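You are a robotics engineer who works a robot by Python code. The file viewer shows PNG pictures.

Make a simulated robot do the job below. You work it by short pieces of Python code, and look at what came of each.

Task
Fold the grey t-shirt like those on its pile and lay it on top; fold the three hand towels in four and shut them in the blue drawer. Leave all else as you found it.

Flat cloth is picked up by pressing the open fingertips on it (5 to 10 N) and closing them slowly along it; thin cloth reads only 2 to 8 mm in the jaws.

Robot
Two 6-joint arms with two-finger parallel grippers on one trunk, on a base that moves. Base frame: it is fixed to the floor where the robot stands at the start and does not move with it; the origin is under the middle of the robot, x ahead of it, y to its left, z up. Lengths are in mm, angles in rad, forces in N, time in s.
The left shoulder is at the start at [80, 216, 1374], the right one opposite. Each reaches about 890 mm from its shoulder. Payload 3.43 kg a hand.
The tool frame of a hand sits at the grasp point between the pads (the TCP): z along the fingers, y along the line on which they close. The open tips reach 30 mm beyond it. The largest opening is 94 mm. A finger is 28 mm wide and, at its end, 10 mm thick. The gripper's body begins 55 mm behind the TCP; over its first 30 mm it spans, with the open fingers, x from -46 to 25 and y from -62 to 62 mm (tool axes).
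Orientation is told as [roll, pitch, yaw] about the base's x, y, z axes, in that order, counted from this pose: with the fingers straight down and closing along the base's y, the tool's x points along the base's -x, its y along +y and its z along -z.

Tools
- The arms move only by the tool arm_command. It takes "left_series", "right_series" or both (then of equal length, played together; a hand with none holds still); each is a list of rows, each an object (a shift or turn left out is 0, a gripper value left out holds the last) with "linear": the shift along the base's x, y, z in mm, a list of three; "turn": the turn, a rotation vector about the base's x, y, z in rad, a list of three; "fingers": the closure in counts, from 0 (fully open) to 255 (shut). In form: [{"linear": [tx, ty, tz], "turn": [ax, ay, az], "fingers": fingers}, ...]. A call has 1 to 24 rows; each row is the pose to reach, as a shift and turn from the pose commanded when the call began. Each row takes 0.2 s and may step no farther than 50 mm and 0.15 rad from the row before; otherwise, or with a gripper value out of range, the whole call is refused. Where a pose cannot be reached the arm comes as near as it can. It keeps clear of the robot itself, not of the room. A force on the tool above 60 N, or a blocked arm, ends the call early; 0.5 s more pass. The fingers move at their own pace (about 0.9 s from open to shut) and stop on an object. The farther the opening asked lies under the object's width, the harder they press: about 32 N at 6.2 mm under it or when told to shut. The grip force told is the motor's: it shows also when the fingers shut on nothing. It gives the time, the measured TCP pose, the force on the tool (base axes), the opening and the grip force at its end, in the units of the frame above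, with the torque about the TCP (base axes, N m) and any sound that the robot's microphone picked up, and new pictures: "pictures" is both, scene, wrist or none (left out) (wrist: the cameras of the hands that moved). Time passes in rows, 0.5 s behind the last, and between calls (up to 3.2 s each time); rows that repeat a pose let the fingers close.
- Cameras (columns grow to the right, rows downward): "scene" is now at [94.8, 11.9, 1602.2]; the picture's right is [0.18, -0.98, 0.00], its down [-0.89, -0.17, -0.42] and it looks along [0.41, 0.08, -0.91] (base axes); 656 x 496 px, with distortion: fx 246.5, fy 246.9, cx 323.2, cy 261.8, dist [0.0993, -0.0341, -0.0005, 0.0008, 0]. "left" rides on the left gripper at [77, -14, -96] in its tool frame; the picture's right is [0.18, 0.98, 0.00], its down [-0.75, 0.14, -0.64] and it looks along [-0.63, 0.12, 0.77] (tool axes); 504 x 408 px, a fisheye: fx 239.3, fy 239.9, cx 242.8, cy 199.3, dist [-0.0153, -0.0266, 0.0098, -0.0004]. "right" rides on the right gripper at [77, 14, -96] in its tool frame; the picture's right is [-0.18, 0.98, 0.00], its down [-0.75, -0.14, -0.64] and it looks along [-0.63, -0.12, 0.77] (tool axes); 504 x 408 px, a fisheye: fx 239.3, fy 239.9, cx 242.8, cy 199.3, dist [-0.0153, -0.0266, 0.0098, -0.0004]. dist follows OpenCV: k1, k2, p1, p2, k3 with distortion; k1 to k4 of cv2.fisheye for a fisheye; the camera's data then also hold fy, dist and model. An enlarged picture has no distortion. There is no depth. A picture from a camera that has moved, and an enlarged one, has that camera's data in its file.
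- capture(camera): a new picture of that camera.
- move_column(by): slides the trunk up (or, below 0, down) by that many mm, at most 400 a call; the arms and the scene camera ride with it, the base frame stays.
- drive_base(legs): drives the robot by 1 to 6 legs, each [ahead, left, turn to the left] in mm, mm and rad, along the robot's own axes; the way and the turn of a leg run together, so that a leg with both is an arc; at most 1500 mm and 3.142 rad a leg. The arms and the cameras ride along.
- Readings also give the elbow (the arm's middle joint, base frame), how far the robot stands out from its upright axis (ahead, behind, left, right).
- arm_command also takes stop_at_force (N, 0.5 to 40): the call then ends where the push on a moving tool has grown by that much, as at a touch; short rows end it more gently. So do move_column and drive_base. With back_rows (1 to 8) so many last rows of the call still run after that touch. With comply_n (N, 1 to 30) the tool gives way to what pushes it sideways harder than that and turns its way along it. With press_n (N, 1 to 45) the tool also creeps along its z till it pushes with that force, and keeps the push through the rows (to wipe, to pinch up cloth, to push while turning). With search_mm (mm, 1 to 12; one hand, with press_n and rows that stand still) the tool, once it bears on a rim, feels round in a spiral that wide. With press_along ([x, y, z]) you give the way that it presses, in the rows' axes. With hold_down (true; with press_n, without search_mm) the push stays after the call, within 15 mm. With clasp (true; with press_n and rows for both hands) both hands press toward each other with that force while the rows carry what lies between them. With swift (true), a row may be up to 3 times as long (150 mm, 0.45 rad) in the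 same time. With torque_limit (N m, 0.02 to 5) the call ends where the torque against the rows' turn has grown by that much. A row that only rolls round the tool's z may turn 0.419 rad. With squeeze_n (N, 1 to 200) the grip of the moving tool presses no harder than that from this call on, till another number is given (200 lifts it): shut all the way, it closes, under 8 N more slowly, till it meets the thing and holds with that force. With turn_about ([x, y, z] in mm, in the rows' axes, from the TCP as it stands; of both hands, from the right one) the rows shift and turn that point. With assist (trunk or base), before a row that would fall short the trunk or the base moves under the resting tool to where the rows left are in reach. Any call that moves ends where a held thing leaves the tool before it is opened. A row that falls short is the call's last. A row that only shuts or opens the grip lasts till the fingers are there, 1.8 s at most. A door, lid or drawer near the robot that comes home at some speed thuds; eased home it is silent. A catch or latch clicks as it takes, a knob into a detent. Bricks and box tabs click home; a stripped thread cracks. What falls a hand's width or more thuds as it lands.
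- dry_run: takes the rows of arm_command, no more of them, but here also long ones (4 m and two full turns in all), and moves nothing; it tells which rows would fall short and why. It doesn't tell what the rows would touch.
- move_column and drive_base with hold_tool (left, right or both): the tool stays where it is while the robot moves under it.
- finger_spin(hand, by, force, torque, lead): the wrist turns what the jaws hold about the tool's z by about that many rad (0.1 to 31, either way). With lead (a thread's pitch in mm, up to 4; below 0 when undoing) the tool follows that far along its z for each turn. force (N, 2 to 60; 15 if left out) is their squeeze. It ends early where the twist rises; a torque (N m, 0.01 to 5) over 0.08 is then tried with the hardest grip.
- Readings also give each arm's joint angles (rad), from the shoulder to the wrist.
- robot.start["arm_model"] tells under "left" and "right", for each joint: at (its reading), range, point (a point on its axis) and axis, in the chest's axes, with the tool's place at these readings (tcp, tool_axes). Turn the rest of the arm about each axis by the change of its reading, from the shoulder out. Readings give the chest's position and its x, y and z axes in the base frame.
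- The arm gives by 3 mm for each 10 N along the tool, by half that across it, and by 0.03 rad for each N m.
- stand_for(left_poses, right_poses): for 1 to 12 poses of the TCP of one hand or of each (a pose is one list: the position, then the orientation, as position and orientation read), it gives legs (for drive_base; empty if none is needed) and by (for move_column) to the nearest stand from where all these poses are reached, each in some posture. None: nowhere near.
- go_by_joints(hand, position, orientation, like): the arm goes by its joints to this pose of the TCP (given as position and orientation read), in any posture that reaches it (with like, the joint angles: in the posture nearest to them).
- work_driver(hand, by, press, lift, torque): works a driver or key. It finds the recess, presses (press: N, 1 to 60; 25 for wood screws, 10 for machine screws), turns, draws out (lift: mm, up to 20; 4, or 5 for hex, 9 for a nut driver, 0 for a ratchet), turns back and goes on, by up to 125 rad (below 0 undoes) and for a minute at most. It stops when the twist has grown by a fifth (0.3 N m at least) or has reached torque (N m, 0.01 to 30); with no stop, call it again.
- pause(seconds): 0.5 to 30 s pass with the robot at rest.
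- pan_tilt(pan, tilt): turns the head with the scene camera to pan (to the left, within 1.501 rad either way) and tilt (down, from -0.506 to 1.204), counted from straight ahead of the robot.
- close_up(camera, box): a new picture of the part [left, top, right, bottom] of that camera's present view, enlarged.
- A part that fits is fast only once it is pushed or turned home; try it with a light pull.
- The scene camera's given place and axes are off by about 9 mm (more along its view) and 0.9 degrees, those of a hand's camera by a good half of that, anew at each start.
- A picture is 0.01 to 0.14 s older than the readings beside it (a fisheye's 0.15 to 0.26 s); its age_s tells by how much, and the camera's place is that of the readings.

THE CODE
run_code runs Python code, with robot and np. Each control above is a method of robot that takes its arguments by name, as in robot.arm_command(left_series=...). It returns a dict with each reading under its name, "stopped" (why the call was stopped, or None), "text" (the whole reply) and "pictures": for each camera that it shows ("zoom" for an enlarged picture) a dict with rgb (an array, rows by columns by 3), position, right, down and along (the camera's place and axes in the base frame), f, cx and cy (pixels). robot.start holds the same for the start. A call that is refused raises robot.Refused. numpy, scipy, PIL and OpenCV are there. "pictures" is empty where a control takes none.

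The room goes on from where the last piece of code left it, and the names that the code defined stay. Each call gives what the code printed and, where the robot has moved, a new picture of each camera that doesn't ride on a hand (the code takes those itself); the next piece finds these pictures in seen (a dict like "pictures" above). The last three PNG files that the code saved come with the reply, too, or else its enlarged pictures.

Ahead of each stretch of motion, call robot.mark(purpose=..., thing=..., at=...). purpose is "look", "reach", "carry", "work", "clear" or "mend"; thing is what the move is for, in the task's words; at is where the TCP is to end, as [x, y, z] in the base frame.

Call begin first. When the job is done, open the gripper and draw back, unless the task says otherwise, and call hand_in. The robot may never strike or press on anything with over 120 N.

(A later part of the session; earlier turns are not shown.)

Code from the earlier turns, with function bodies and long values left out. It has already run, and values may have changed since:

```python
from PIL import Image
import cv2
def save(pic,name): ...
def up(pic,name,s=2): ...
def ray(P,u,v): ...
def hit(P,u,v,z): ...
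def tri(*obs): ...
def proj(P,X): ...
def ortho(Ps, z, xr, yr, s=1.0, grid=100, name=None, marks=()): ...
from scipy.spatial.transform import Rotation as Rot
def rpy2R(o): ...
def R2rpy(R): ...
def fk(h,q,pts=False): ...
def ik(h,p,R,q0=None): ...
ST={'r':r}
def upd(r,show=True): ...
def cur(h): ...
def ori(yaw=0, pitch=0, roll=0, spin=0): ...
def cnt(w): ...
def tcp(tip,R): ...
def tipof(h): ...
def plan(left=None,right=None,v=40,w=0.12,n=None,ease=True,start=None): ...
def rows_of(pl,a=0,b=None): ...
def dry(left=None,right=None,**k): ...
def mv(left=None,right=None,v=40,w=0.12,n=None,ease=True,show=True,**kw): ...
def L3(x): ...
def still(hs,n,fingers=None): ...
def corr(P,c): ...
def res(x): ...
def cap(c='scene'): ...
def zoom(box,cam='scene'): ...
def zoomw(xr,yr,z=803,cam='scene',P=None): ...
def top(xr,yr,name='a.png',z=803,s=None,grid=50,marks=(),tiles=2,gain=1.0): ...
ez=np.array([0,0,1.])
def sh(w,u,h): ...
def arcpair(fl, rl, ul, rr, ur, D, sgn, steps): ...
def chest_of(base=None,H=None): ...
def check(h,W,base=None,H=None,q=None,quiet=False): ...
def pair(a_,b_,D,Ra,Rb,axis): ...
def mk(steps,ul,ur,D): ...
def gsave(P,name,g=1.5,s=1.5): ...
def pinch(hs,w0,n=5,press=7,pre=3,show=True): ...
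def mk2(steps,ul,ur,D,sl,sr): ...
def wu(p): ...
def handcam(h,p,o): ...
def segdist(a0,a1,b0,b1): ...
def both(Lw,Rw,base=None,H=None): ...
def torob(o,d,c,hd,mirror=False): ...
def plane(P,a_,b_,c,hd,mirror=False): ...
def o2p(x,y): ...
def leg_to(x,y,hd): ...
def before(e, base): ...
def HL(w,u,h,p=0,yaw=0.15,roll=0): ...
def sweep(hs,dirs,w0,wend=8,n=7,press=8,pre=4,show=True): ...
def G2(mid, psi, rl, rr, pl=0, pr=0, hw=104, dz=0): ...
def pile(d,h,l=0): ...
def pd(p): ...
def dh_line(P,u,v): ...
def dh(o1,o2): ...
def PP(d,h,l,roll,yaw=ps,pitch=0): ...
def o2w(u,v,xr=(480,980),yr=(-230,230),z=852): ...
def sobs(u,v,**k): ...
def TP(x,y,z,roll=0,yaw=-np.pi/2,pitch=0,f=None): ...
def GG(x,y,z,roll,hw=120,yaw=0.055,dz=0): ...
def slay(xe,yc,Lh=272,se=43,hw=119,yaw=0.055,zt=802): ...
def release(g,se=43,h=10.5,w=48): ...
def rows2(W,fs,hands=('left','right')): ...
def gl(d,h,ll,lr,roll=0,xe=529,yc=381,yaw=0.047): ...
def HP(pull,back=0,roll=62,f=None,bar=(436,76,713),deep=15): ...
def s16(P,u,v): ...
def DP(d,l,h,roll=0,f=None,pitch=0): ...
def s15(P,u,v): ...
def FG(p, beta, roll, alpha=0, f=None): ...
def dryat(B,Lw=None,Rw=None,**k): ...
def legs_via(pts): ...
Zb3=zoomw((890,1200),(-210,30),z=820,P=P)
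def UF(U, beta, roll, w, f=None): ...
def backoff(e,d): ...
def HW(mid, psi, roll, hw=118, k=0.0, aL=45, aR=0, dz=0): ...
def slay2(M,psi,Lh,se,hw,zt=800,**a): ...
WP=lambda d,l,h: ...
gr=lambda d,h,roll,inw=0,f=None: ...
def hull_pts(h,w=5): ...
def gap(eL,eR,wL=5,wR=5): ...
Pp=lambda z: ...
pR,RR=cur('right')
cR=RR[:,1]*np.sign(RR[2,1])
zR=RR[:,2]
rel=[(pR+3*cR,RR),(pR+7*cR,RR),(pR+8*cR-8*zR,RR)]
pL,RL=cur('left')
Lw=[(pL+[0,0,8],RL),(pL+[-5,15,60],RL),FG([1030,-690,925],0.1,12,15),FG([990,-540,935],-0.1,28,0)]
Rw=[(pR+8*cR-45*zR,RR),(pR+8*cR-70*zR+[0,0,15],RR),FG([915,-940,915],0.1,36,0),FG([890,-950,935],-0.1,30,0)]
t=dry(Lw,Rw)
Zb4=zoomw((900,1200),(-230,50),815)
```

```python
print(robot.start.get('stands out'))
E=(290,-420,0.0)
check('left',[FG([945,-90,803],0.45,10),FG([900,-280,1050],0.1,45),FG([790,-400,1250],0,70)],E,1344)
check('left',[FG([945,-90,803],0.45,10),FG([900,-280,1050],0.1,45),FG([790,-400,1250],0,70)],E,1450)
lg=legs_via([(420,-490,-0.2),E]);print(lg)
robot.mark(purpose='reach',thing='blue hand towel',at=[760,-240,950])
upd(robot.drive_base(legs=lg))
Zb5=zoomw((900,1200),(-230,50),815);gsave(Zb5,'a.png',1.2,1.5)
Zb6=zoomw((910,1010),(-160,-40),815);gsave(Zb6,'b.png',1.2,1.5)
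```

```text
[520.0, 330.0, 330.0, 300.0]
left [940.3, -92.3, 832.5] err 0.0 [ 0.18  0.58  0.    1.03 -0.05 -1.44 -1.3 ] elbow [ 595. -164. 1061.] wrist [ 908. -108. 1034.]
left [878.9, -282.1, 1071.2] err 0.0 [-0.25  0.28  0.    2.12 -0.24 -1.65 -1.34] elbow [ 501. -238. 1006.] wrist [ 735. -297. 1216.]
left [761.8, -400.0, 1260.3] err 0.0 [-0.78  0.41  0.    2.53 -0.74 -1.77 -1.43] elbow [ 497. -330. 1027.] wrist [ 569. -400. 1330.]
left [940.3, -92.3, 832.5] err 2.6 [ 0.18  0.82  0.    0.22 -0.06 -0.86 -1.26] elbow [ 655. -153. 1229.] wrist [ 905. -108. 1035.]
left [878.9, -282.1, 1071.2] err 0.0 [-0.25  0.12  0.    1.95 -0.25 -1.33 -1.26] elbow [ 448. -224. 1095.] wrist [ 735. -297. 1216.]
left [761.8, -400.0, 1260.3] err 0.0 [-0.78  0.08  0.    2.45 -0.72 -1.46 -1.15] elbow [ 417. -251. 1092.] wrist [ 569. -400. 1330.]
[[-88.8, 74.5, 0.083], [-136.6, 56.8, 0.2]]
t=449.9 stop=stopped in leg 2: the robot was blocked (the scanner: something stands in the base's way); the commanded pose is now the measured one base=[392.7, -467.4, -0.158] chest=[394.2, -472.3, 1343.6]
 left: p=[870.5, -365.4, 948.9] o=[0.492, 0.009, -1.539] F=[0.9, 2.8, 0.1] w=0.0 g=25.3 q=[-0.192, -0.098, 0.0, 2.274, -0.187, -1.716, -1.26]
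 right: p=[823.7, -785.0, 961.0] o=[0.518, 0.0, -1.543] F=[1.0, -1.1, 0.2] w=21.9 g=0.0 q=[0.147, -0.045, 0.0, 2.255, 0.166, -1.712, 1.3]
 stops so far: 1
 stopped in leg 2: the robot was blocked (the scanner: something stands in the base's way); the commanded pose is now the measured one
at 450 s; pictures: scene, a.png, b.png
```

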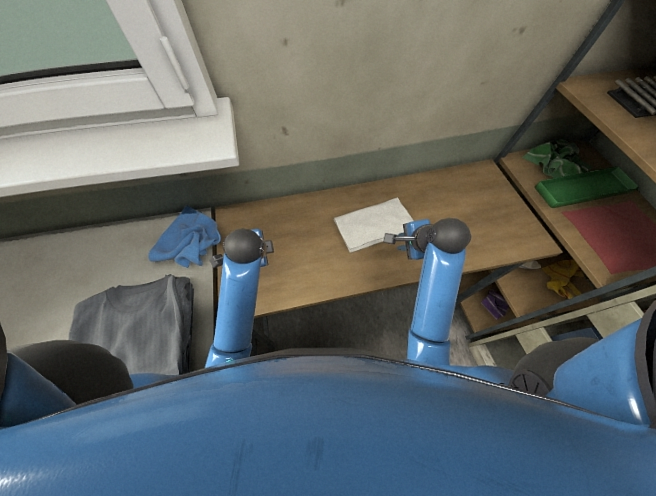

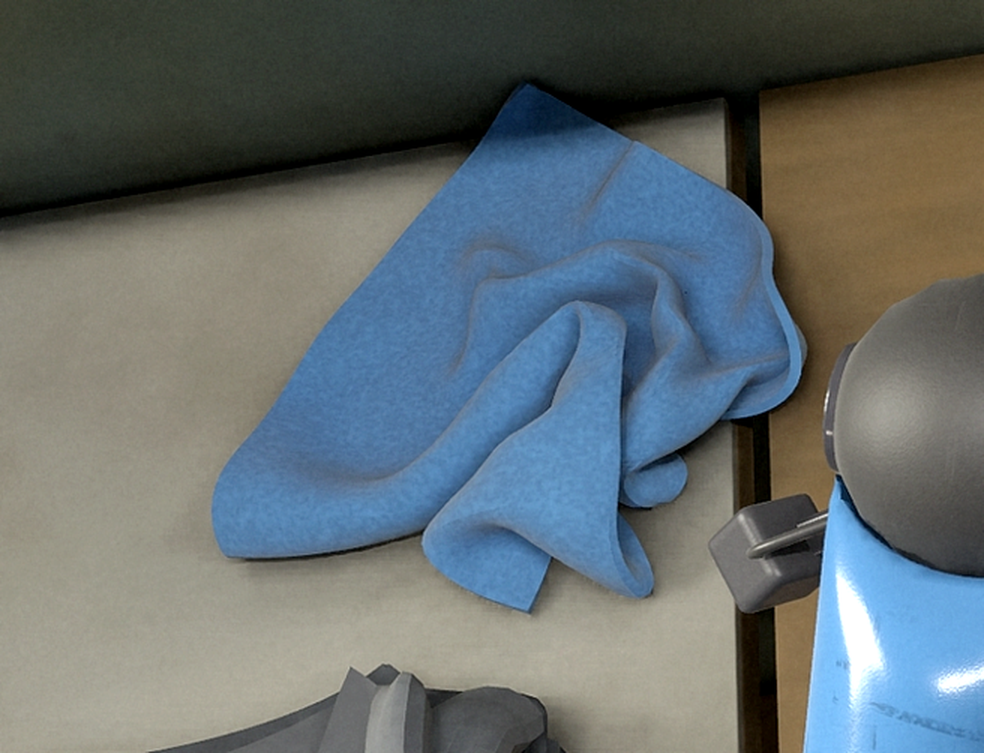

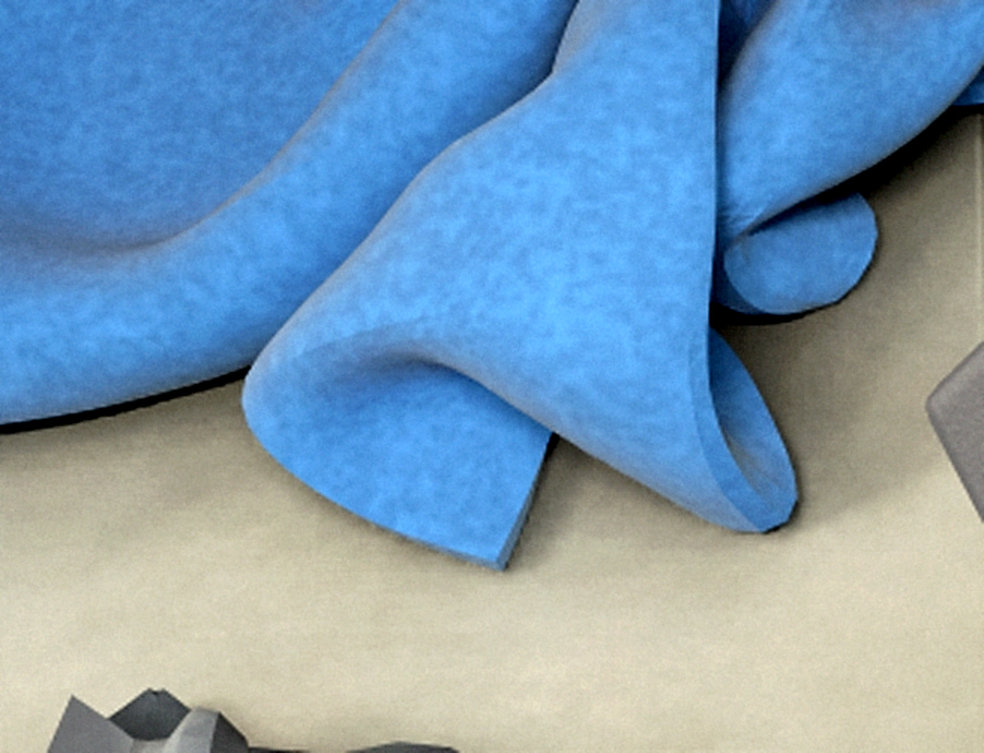

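```python
pts={'apex':[(460,625),(533,570),(530,611)],'loopfront':[(570,636),(627,545),(640,597)],'bulgeL':[(375,540),(428,522),(422,540)],'crook':[(445,530),(490,502),(488,525)],'top':[(577,327),(548,304),(578,301)],'far':[(607,82),(505,102),(526,83)]}
for k,v in pts.items(): print(k,tri(s15(Zb3,*v[0]),s15(Zb4,*v[1]),s15(Zb5,*v[2])))
for p in [(503,568),(552,433),(380,525),(290,475),(430,370)]: print(p,hit(*s15(Zb6,*p),804).round())
ortho([Zb5,Zb6],804,(890,1030),(-170,-20),6,20,'a.png')
gsave(cap('left'),'b.png',1.2,2)
```

```text
apex (array([927.7, -97.6, 805.4]), [0.6, 0.4, 0.3])
loopfront (array([ 928.1, -139.7,  803.8]), [1.7, 1.3, 0.5])
bulgeL (array([951.7, -66.7, 829.7]), [2.5, 1.9, 0.9])
crook (array([962.5, -84.5, 817. ]), [1.0, 0.6, 0.6])
top (array([1036.5, -131.5,  856. ]), [0.5, 0.5, 0.1])
far (array([1182.2,  -85.9,  825.4]), [0.3, 0.8, 0.6])
(503, 568) [928. -97. 804.]
(552, 433) [ 952. -103.  804.]
(380, 525) [939. -76. 804.]
(290, 475) [951. -61. 804.]
(430, 370) [968. -82. 804.]
at 450 s; pictures: a.png, b.png
```

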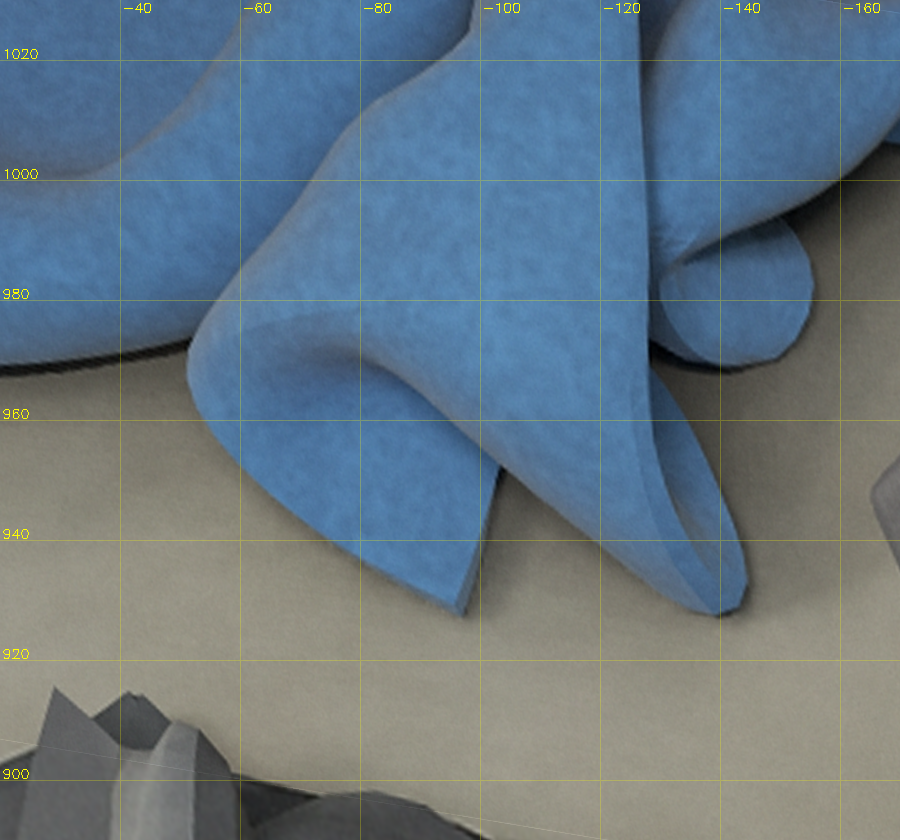

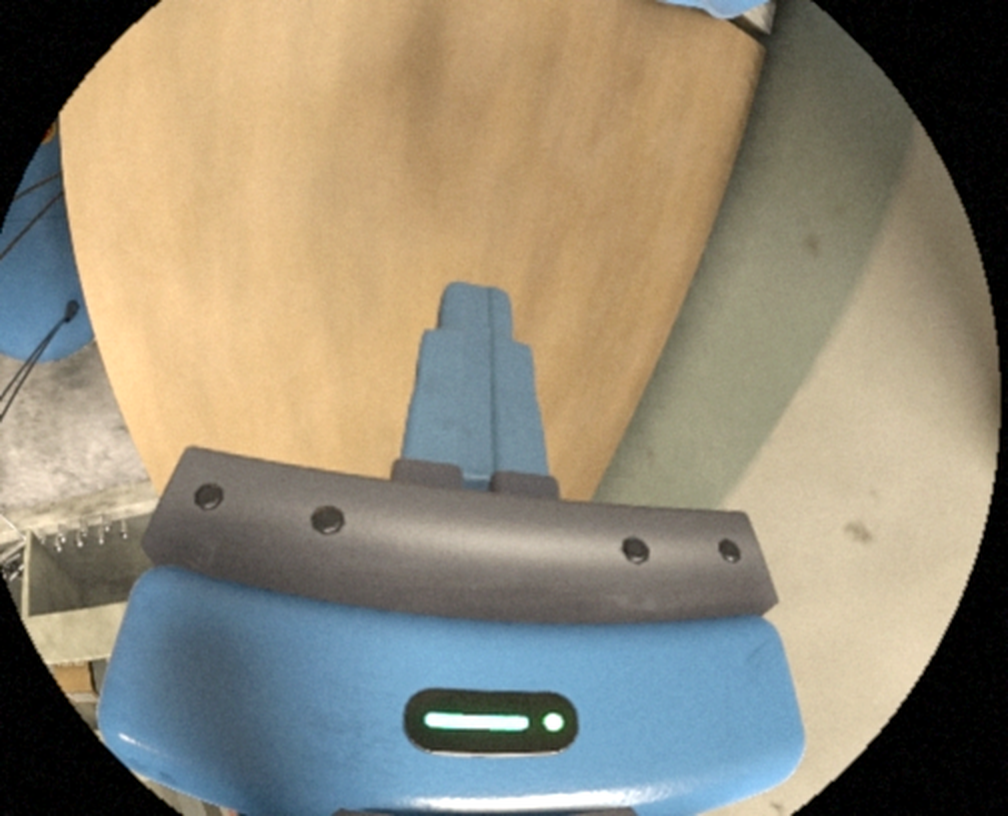

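```python
def epi(Pa,pa,Pb,curve):
    # best match of pixel pa (in Pa) on a polyline of Pb
    C=np.array(curve,float);t=np.linspace(0,len(C)-1,200);C=np.c_[np.interp(t,range(len(C)),C[:,0]),np.interp(t,range(len(C)),C[:,1])]
    rs=[tri(s15(Pa,*pa),s15(Pb,*c)) for c in C];i=int(np.argmin([x[1][0] for x in rs]));return rs[i][0],rs[i][1][0],C[i].round()
c4=[(722,215),(728,262),(742,290),(751,320),(750,345),(735,365),(692,377)]
for p in [(770,255),(775,290),(789,330),(796,365),(780,403),(735,417)]: print(p,epi(Zb5,p,Zb4,c4))
Zb7=zoomw((970,1130),(-220,-120),815);gsave(Zb7,'a.png',1.1,1.5)
```

```text
(770, 255) (array([1071.6, -194.1,  824. ]), 0.1, array([724., 233.]))
(775, 290) (array([1052.9, -196.7,  824.8]), 0.1, array([729., 264.]))
(789, 330) (array([1034.6, -201.4,  820.5]), 0.0, array([744., 297.]))
(796, 365) (array([1015.4, -205.3,  822.3]), 0.0, array([751., 328.]))
(780, 403) (array([ 996.5, -200.1,  824.9]), 0.2, array([736., 363.]))
(735, 417) (array([1117.1, -107.5,  639.8]), 0.0, array([750., 334.]))
at 450 s; pictures: a.png
```

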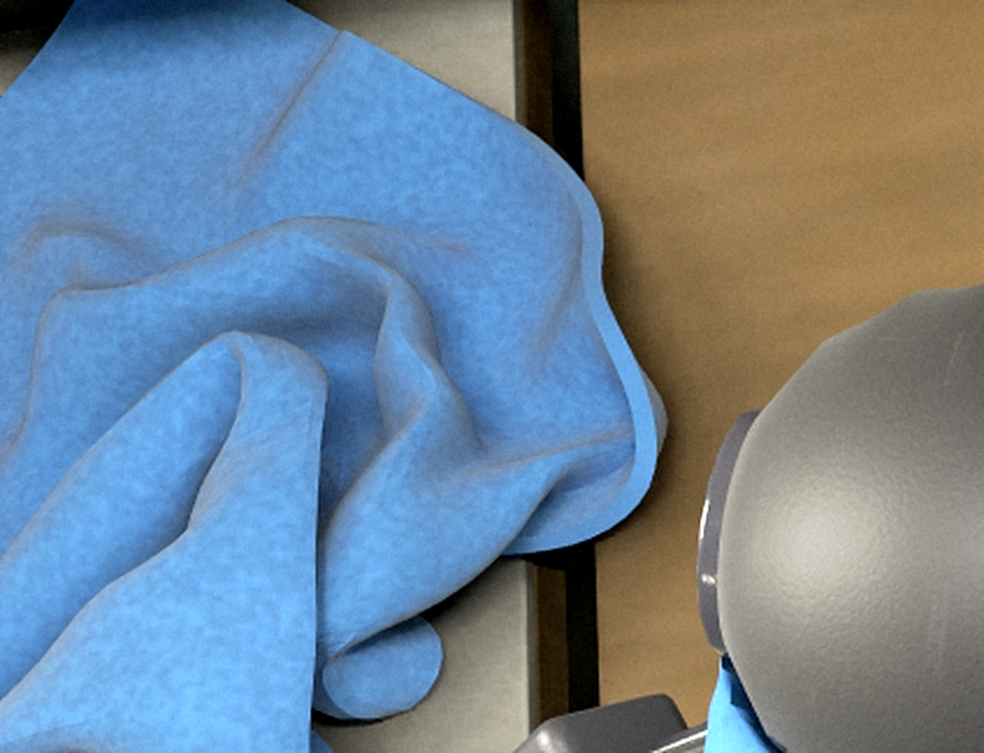

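```python
G1=FG([1066,-185,814],np.pi/2+0.1,30,12,30)
pre=backoff(G1,42)
W=[FG([960,-300,915],0.7,28,5,30),backoff(G1,75),pre]
check('left',W+[G1]);t=dry(W+[G1])
if 'every row' in t:
    robot.mark(purpose='reach',thing='blue hand towel',at=L3(G1[0]))
    r=mv(W,v=42,w=0.14)
    PL=cap('left');gsave(PL,'a.png',1.1,2)
    Z=zoom([170,70,320,220],'left');gsave(Z,'b.png',1.1,2)
    ortho([PL],815,(990,1130),(-250,-120),6,20,'c.png')
```

```text
left [947.6, -307.0, 941.4] err 0.0 [-0.07  0.11  0.    2.01 -0.33 -1.73 -0.78] elbow [ 580. -289.  987.] wrist [ 863. -355. 1122.]
left [1049.4, -238.3, 902.9] err 0.0 [ 0.02  0.47  0.    1.34 -0.56 -1.69  0.08] elbow [ 703. -299. 1038.] wrist [1017. -342. 1077.]
left [1054.6, -221.5, 875.0] err 0.0 [ 0.05  0.47  0.    1.24 -0.55 -1.59  0.1 ] elbow [ 704. -292. 1038.] wrist [1022. -326. 1049.]
left [1061.3, -200.2, 839.4] err 0.0 [ 0.1   0.49  0.    1.1  -0.55 -1.46  0.13] elbow [ 711. -285. 1043.] wrist [1029. -304. 1013.]
17 rows: every row is in reach
t=453.1 stop=None base=[392.7, -467.3, -0.158] chest=[394.3, -472.2, 1343.6]
 left: p=[1054.9, -221.2, 874.4] o=[0.531, -0.183, -0.007] F=[1.5, -1.0, 1.4] w=30.0 g=0.0 q=[0.059, 0.471, 0.0, 1.25, -0.545, -1.59, 0.096]
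 right: p=[823.7, -785.0, 961.0] o=[0.518, 0.0, -1.543] F=[1.1, -1.5, 0.5] w=21.9 g=0.1 q=[0.147, -0.045, 0.0, 2.255, 0.166, -1.712, 1.3]
 left joints allow a turn about the tool's z of: [2.967, -2.793]
 stops so far: 1
at 453 s; pictures: scene, a.png, b.png, c.png
```

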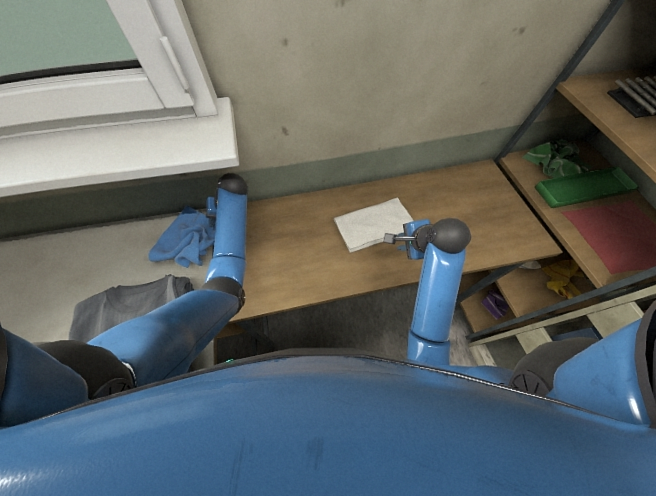

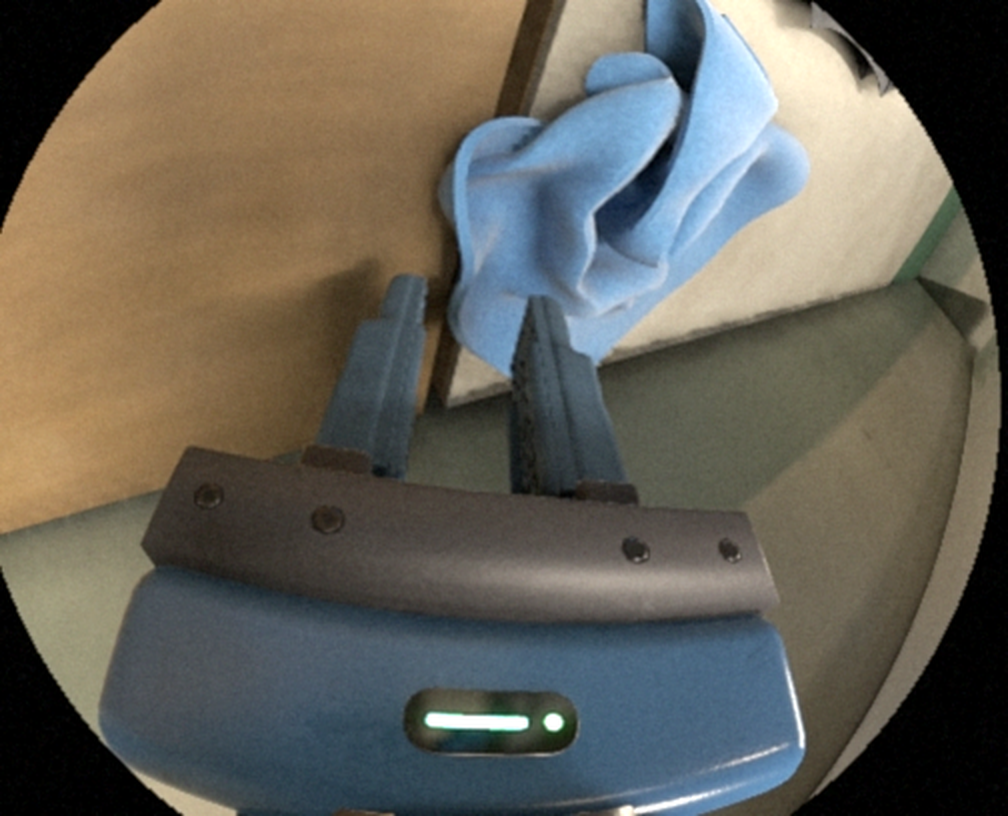

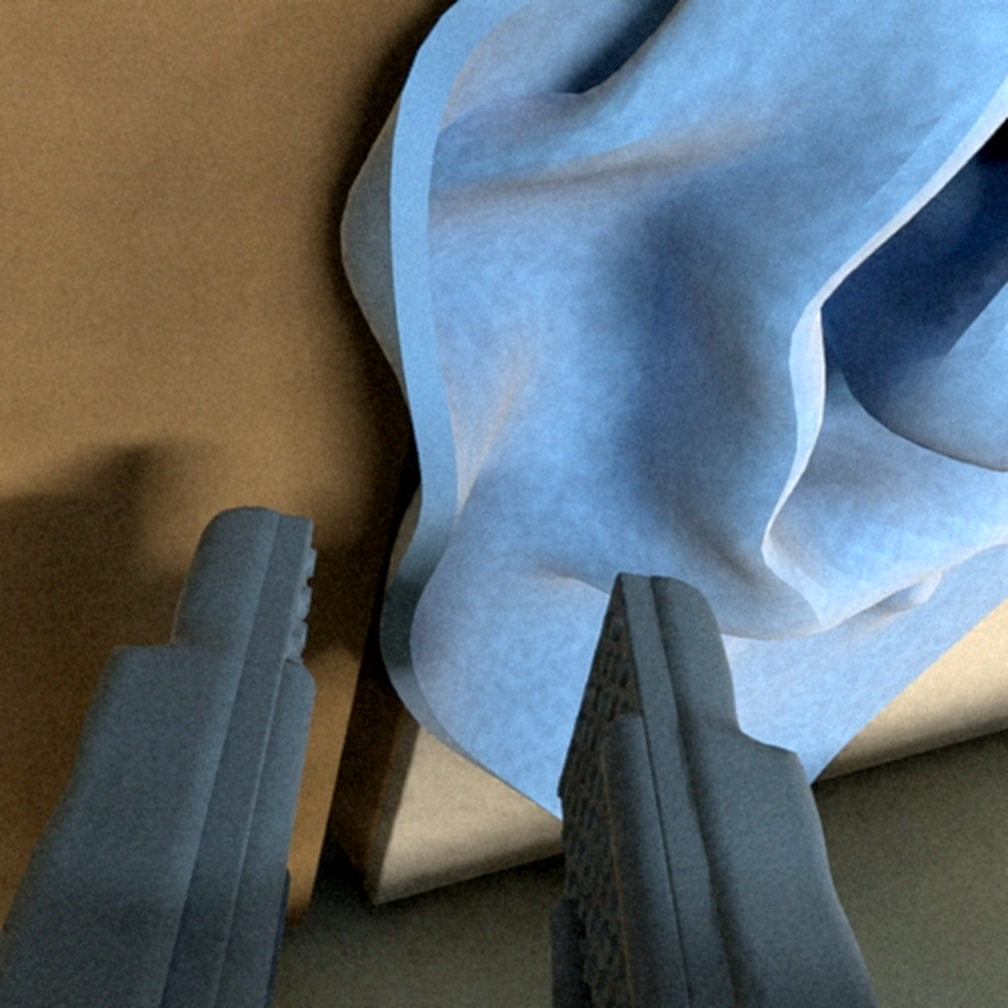

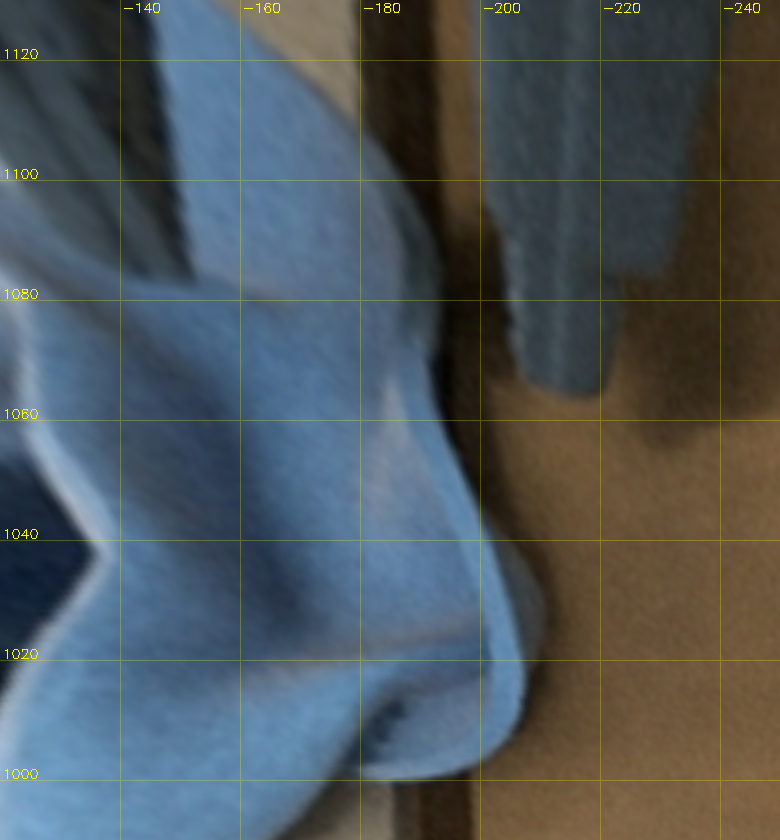

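```python
mv([backoff(G1,12),G1],v=14,show=False)
G1b=FG([1066,-186,810],np.pi/2+0.1,30,12)
rw=[((G1[0]+(G1b[0]-G1[0])*k,G1[1]),) for k in (0,0.3,0.7,1,1)]
upd(robot.arm_command(**rows2(rw,[255]*5,hands=('left',))))
W=[FG([1058,-205,845],1.6,32,12),FG([1000,-290,900],1.2,38,8),FG([925,-370,1010],0.6,50,0),FG([880,-400,1130],0.15,65,0),FG([870,-400,1220],0.0,75,0)]
check('left',W);t=dry(W)
w=ST['r']['left_gripper_width']
if 'every row' in t and w>1.5:
    robot.mark(purpose='carry',thing='blue hand towel',at=L3(W[-1][0]+[0,0,155]))
    r=mv(W,v=36,w=0.12,show=False)
    if not r['stopped']: upd(robot.move_column(by=155))
    gsave(cap('right'),'b.png',1.1,2);gsave(cap('left'),'c.png',1.1,2)
```

```text
t=455.5 stop=None base=[392.7, -467.4, -0.158] chest=[394.1, -472.3, 1343.6]
 left: p=[1061.0, -201.3, 835.0] o=[0.53, -0.181, -0.007] F=[0.6, 1.7, 1.6] w=3.0 g=31.8 q=[0.098, 0.492, 0.0, 1.091, -0.545, -1.454, 0.134]
 right: p=[823.6, -785.0, 961.1] o=[0.518, 0.0, -1.543] F=[1.3, -1.2, 0.1] w=21.9 g=0.1 q=[0.147, -0.045, 0.0, 2.255, 0.166, -1.714, 1.3]
 left joints allow a turn about the tool's z of: [3.142, -2.793]
 stops so far: 1
left [1052.2, -220.7, 869.9] err 0.0 [ 0.05  0.45  0.    1.26 -0.57 -1.55  0.04] elbow [ 695. -293. 1033.] wrist [1013. -328. 1040.]
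left [989.5, -305.5, 923.4] err 0.0 [-0.17  0.25  0.    1.7  -0.65 -1.7  -0.26] elbow [ 625. -312. 1002.] wrist [ 918. -412. 1083.]
left [906.0, -383.0, 1029.3] err 0.0 [-0.48  0.09  0.    2.18 -0.84 -1.79 -0.73] elbow [ 561. -312.  986.] wrist [ 776. -472. 1161.]
left [853.1, -404.1, 1142.7] err 9.8 [-0.64 -0.01  0.    2.57 -0.86 -1.63 -1.1 ] elbow [ 529. -295.  981.] wrist [ 675. -443. 1224.]
left [841.0, -400.0, 1227.8] err 55.4 [-0.72  0.13  0.    2.57 -1.02 -1.56 -1.23] elbow [ 560. -336.  989.] wrist [ 670. -467. 1260.]
17 rows: left hand would fall short: row 14, 15, 16, 17 (row 14: joint 3 at its end (1 is at the shoulder); short by 16.0 mm and 0.052 rad; the last pose is in reach with the trunk moved by 150.0 mm; with assist the robot looks for a place from which the rows are in reach)
at 456 s; pictures: scene
```

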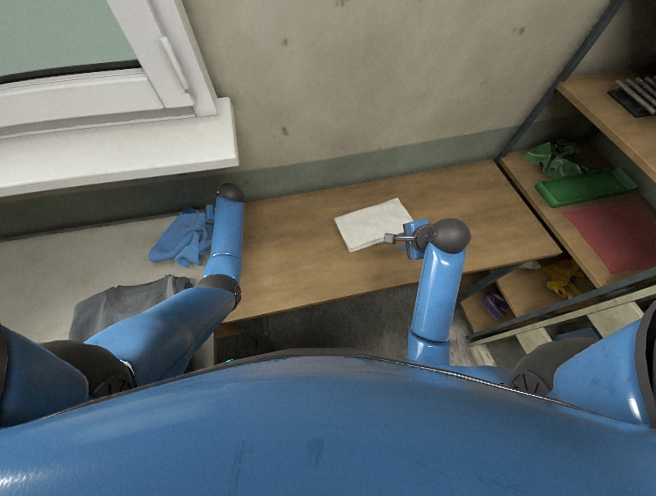

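```python
W=[FG([1058,-205,845],1.6,32,12),FG([1010,-300,895],1.1,38,8),FG([960,-420,1000],0.3,50,0),FG([940,-500,1120],-0.3,65,0),FG([935,-520,1225],-0.45,75,0)]
check('left',W);t=dry(W)
if 'every row' in t:
    robot.mark(purpose='carry',thing='blue hand towel',at=L3(W[-1][0]+[0,0,155]))
    r=mv(W,v=36,w=0.12,show=False)
    if not r['stopped']: upd(robot.move_column(by=155))
    gsave(cap('right'),'b.png',1.1,2);gsave(cap('left'),'c.png',1.1,2)
```

```text
left [1052.2, -220.7, 869.9] err 0.0 [ 0.05  0.45  0.    1.26 -0.57 -1.55  0.04] elbow [ 695. -293. 1033.] wrist [1013. -328. 1040.]
left [998.0, -314.4, 918.4] err 0.0 [-0.17  0.24  0.    1.69 -0.63 -1.64 -0.33] elbow [ 623. -312. 1001.] wrist [ 916. -413. 1078.]
left [938.0, -426.8, 1019.3] err 0.0 [-0.46  0.1   0.    2.13 -0.66 -1.6  -0.89] elbow [ 565. -314.  987.] wrist [ 788. -473. 1151.]
left [914.0, -492.0, 1132.7] err 0.0 [-0.47  0.08  0.    2.43 -0.3  -1.4  -1.38] elbow [ 560. -310.  985.] wrist [ 737. -437. 1219.]
left [908.9, -507.4, 1232.8] err 0.0 [-0.43  0.24  0.    2.54 -0.13 -1.48 -1.52] elbow [ 610. -340. 1001.] wrist [ 731. -421. 1286.]
21 rows: every row is in reach
t=463.1 stop=None base=[392.7, -467.3, -0.158] chest=[394.4, -472.3, 1498.6]
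 left: p=[909.2, -507.6, 1387.1] o=[1.307, -0.002, -2.016] F=[0.3, 2.6, 1.5] w=3.0 g=31.8 q=[-0.433, 0.243, 0.0, 2.543, -0.143, -1.482, -1.518]
 right: p=[823.6, -785.4, 1115.3] o=[0.517, 0.0, -1.543] F=[1.2, 0.6, -0.6] w=21.9 g=0.1 q=[0.148, -0.047, 0.0, 2.253, 0.166, -1.712, 1.299]
 stops so far: 1
at 465 s; pictures: scene, b.png, c.png
```

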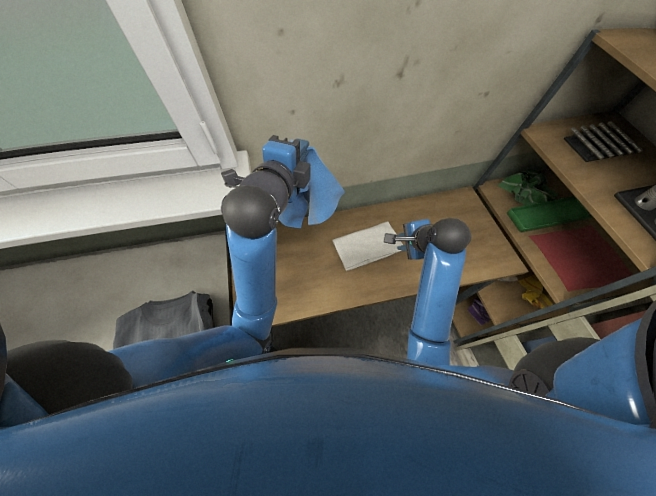

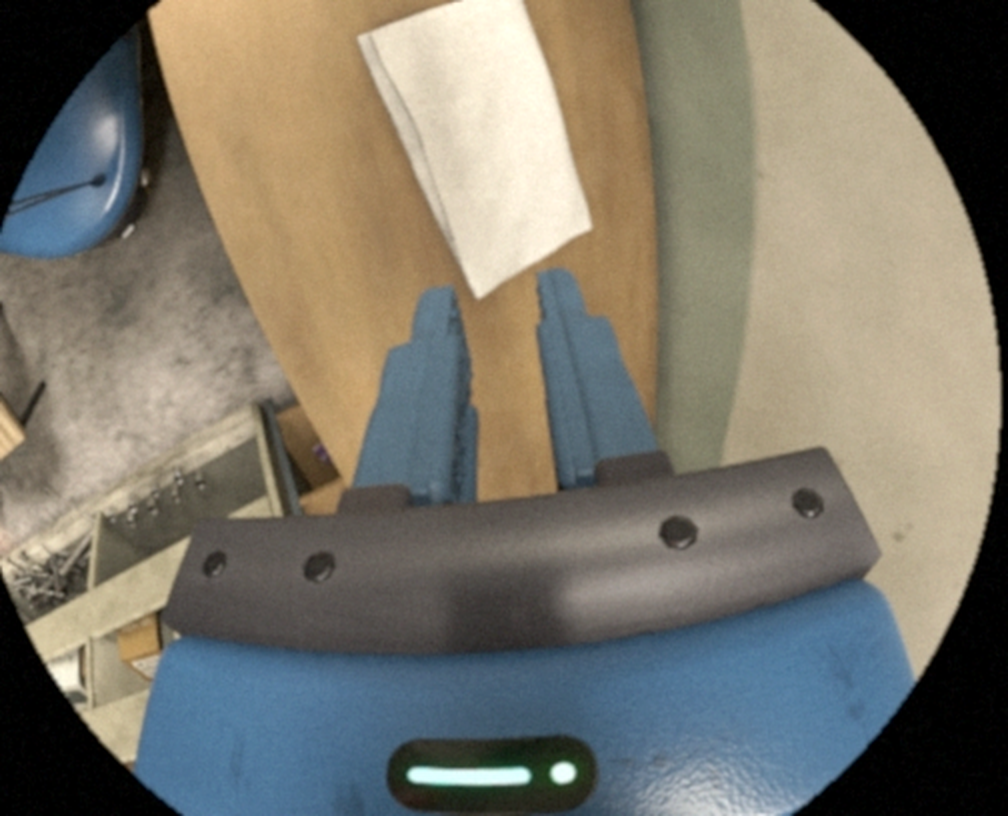

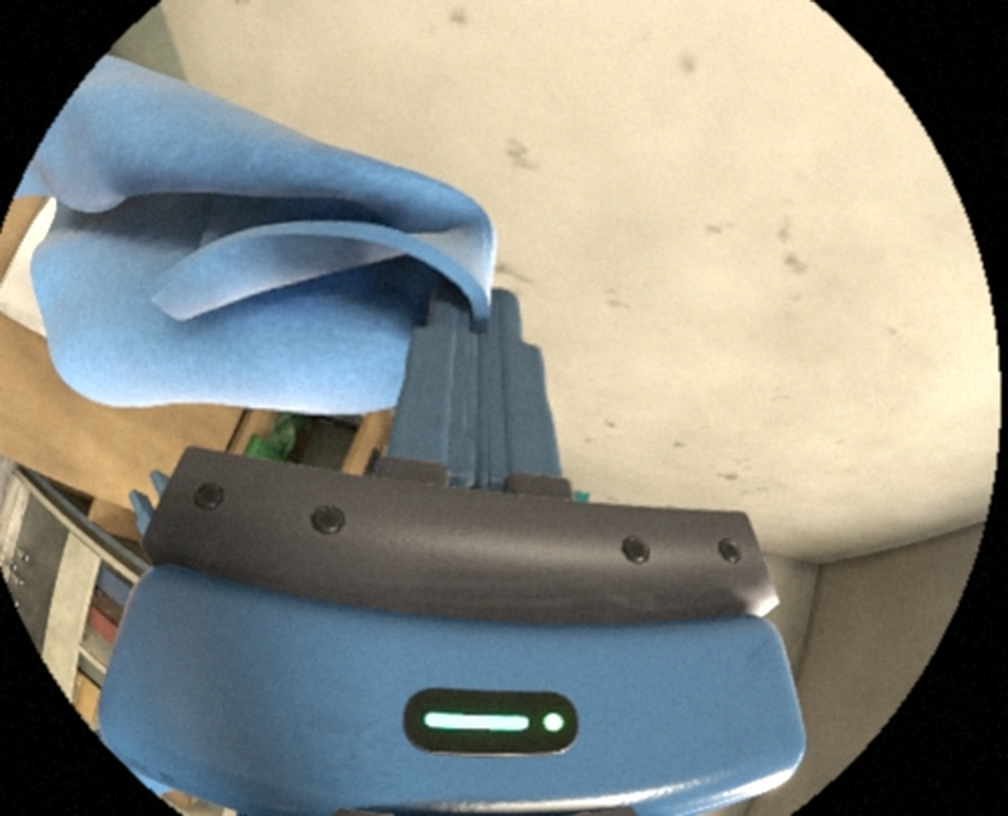

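```python
Zs=zoom([255,125,365,245]);gsave(Zs,'a.png',1.1,1.6)
PL=cap('left')
print(tipof('left'),Zs['position'])
```

```text
[ 935.332 -520.086 1379.278] [ 486.045 -487.174 1732.589]
at 465 s; pictures: a.png
```

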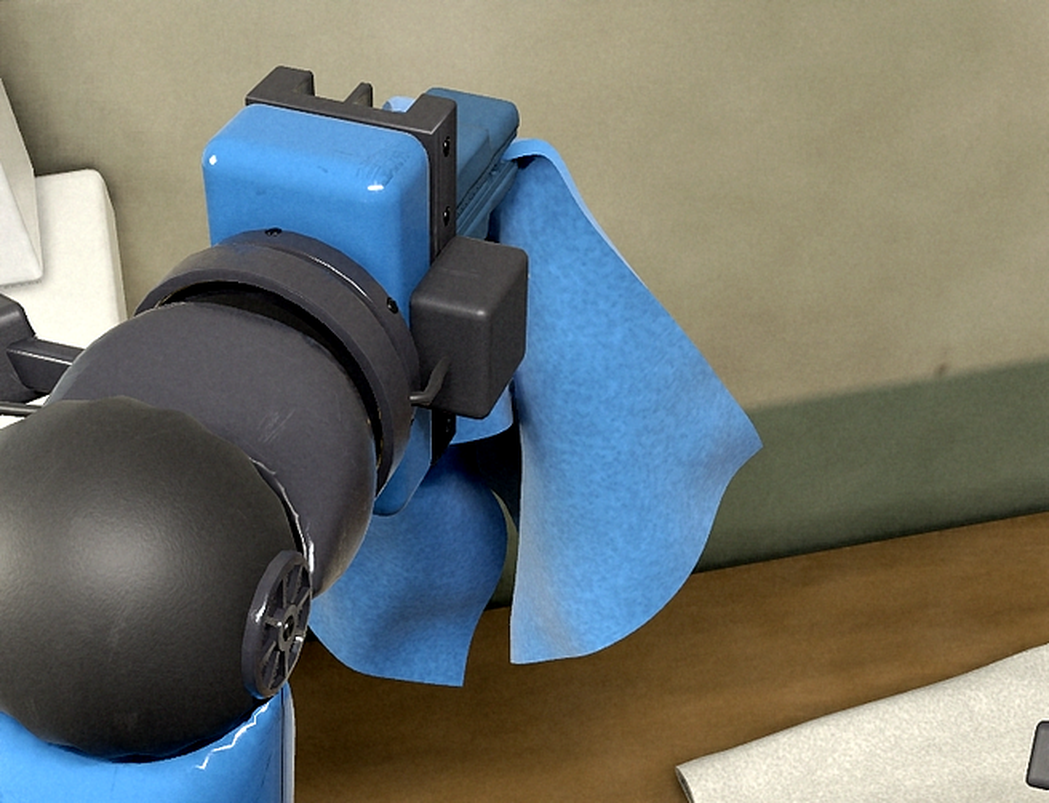

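```python
def rayline(Pa,uv,Pb,zs,img,sc,col):
    X=np.array([hit(Pa,uv[0],uv[1],z) for z in zs]);q=proj(Pb,X)*sc
    for z,p in zip(zs,q):
        if abs(p).max()<5000:
            cv2.circle(img,(int(p[0]),int(p[1])),3,col,-1);cv2.putText(img,str(int(z)),(int(p[0])+4,int(p[1])-4),0,0.4,col,1)
    return X
img=np.array(Image.fromarray(PL['rgb']).resize((1008,816),Image.LANCZOS))
X=rayline(Zs,(762/1.6,447/1.6),PL,range(1150,1340,30),img,2,(255,0,0));print(X.round(),np.linalg.norm(X-tipof('left'),axis=1).round())
X=rayline(Zs,(512/1.6,663/1.6),PL,range(980,1200,40),img,2,(0,160,0));print(X.round(),np.linalg.norm(X-tipof('left'),axis=1).round())
X=rayline(Zs,(462/1.6,686/1.6),PL,range(980,1200,40),img,2,(200,0,200))
Image.fromarray(img).save('a.png')
```

```text
[[1002. -642. 1150.]
 [ 975. -634. 1180.]
 [ 949. -626. 1210.]
 [ 922. -618. 1240.]
 [ 896. -610. 1270.]
 [ 869. -602. 1300.]
 [ 843. -594. 1330.]] [268. 233. 200. 171. 147. 132. 128.]
[[1026. -523.  980.]
 [ 997. -521. 1020.]
 [ 968. -519. 1060.]
 [ 940. -517. 1100.]
 [ 911. -515. 1140.]
 [ 882. -513. 1180.]] [409. 365. 321. 279. 241. 206.]
at 465 s; pictures: a.png
```

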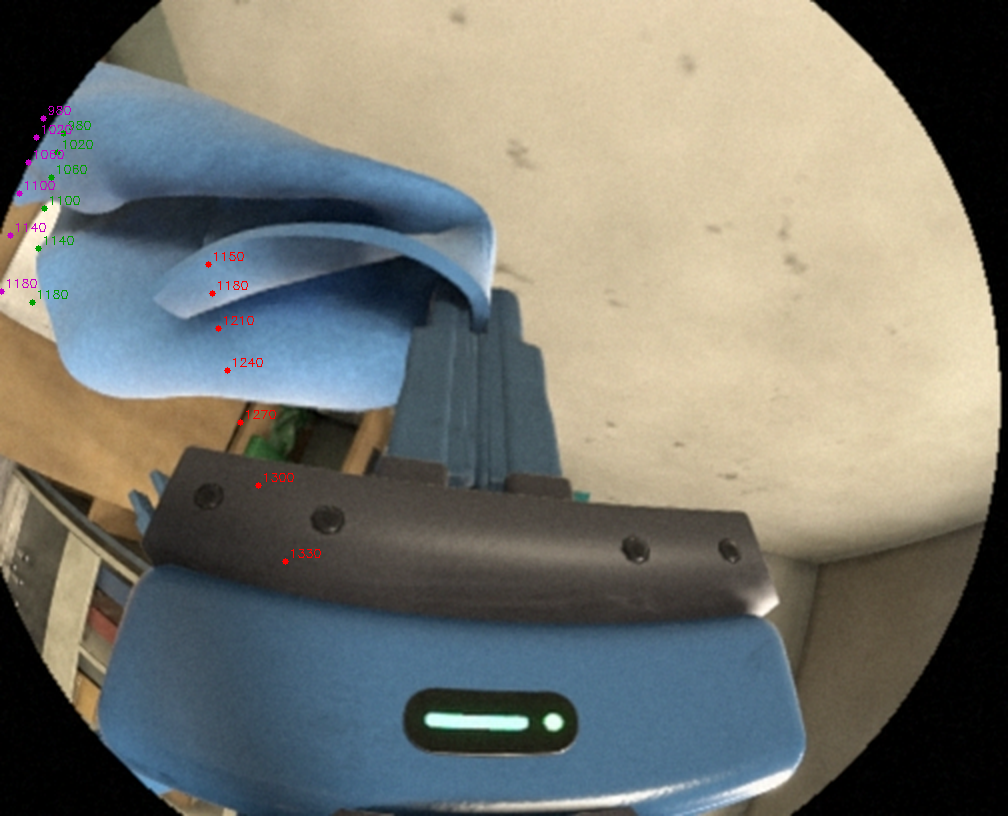

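```python
def HZ(p,az,el=0,up=1,tilt=0,f=None):
    el=np.radians(el);z=np.array([np.cos(az)*np.cos(el),np.sin(az)*np.cos(el),np.sin(el)])
    x=up*(ez-z*z[2]);x/=np.linalg.norm(x);R=np.c_[x,np.cross(z,x),z]@Rot.from_rotvec([0,0,np.radians(tilt)]).as_matrix()
    return (tcp(p,R),R)+(() if f is None else (cnt(f),))
Lw=[FG([935,-520,1379],-0.75,75,0),FG([935,-520,1379],-1.05,75,0)]
Rw=[FG([870,-770,1130],0.55,62,-25,36),HZ([855,-735,1190],1.25,5,1,0,36)]
print(Rot.from_matrix(cur('right')[1].T@Rw[0][1]).magnitude(),Rot.from_matrix(Rw[0][1].T@Rw[1][1]).magnitude(),Rot.from_matrix(cur('right')[1].T@Rw[1][1]).magnitude())
both(Lw,Rw);dry(Lw,Rw)
Rw2=[HZ([855,-735,1190],1.25,5,1,0,36)];dry(Lw[1:],Rw2)
```

```text
1.0483331261091862 1.4111515113205786 1.657137662566757
err 0.0 0.0 [-0.18  0.26  2.51  0.39 -1.49 -1.72] [ 0.51  0.18  1.76  1.2  -1.84  0.51] gap 430 elb z 1158 1149
err 0.0 0.0 [-0.    0.33  2.38  0.85 -1.55 -1.9 ] [ 0.49  0.2   1.54  1.72 -1.88  1.78] gap 431 elb z 1168 1151
22 rows: every row is in reach
16 rows: every row is in reach
at 465 s; pictures: scene
```

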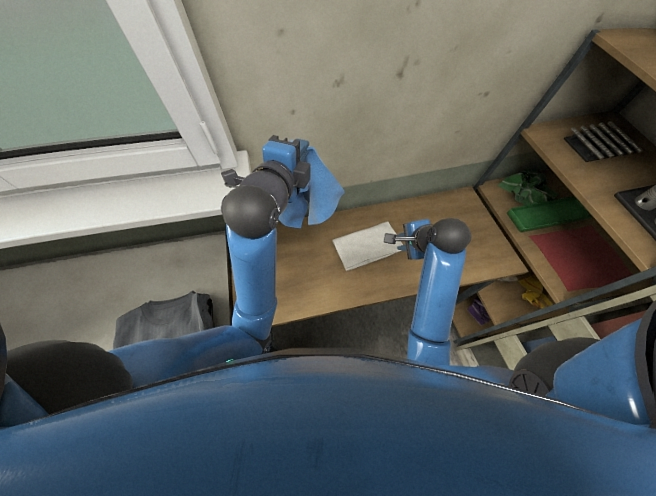

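```python
robot.mark(purpose='reach',thing='corner of the blue hand towel',at=[875,-645,1190])
r=mv(Lw[1:],Rw2,v=40,w=0.13)
Zs=zoom([255,135,375,255]);gsave(Zs,'a.png',1.1,1.6)
PR=cap('right');gsave(PR,'b.png',1.1,2);PL=cap('left');gsave(PL,'c.png',1.1,2)
```

```text
t=468.2 stop=None base=[392.7, -467.4, -0.158] chest=[394.6, -472.4, 1498.6]
 left: p=[920.6, -494.9, 1387.6] o=[1.316, -0.002, -2.623] F=[1.2, 3.1, 2.1] w=3.0 g=31.8 q=[0.002, 0.325, 0.0, 2.381, 0.855, -1.543, -1.904]
 right: p=[845.9, -763.1, 1187.7] o=[-3.138, 1.484, 1.251] F=[-1.3, -1.0, -1.4] w=36.0 g=0.1 q=[0.487, 0.204, 0.0, 1.539, 1.719, -1.874, 1.782]
 left joints allow a turn about the tool's z of: [1.047, -4.887]
 right joints allow a turn about the tool's z of: [1.222, -4.712]
 stops so far: 1
at 469 s; pictures: scene, a.png, b.png, c.png
```

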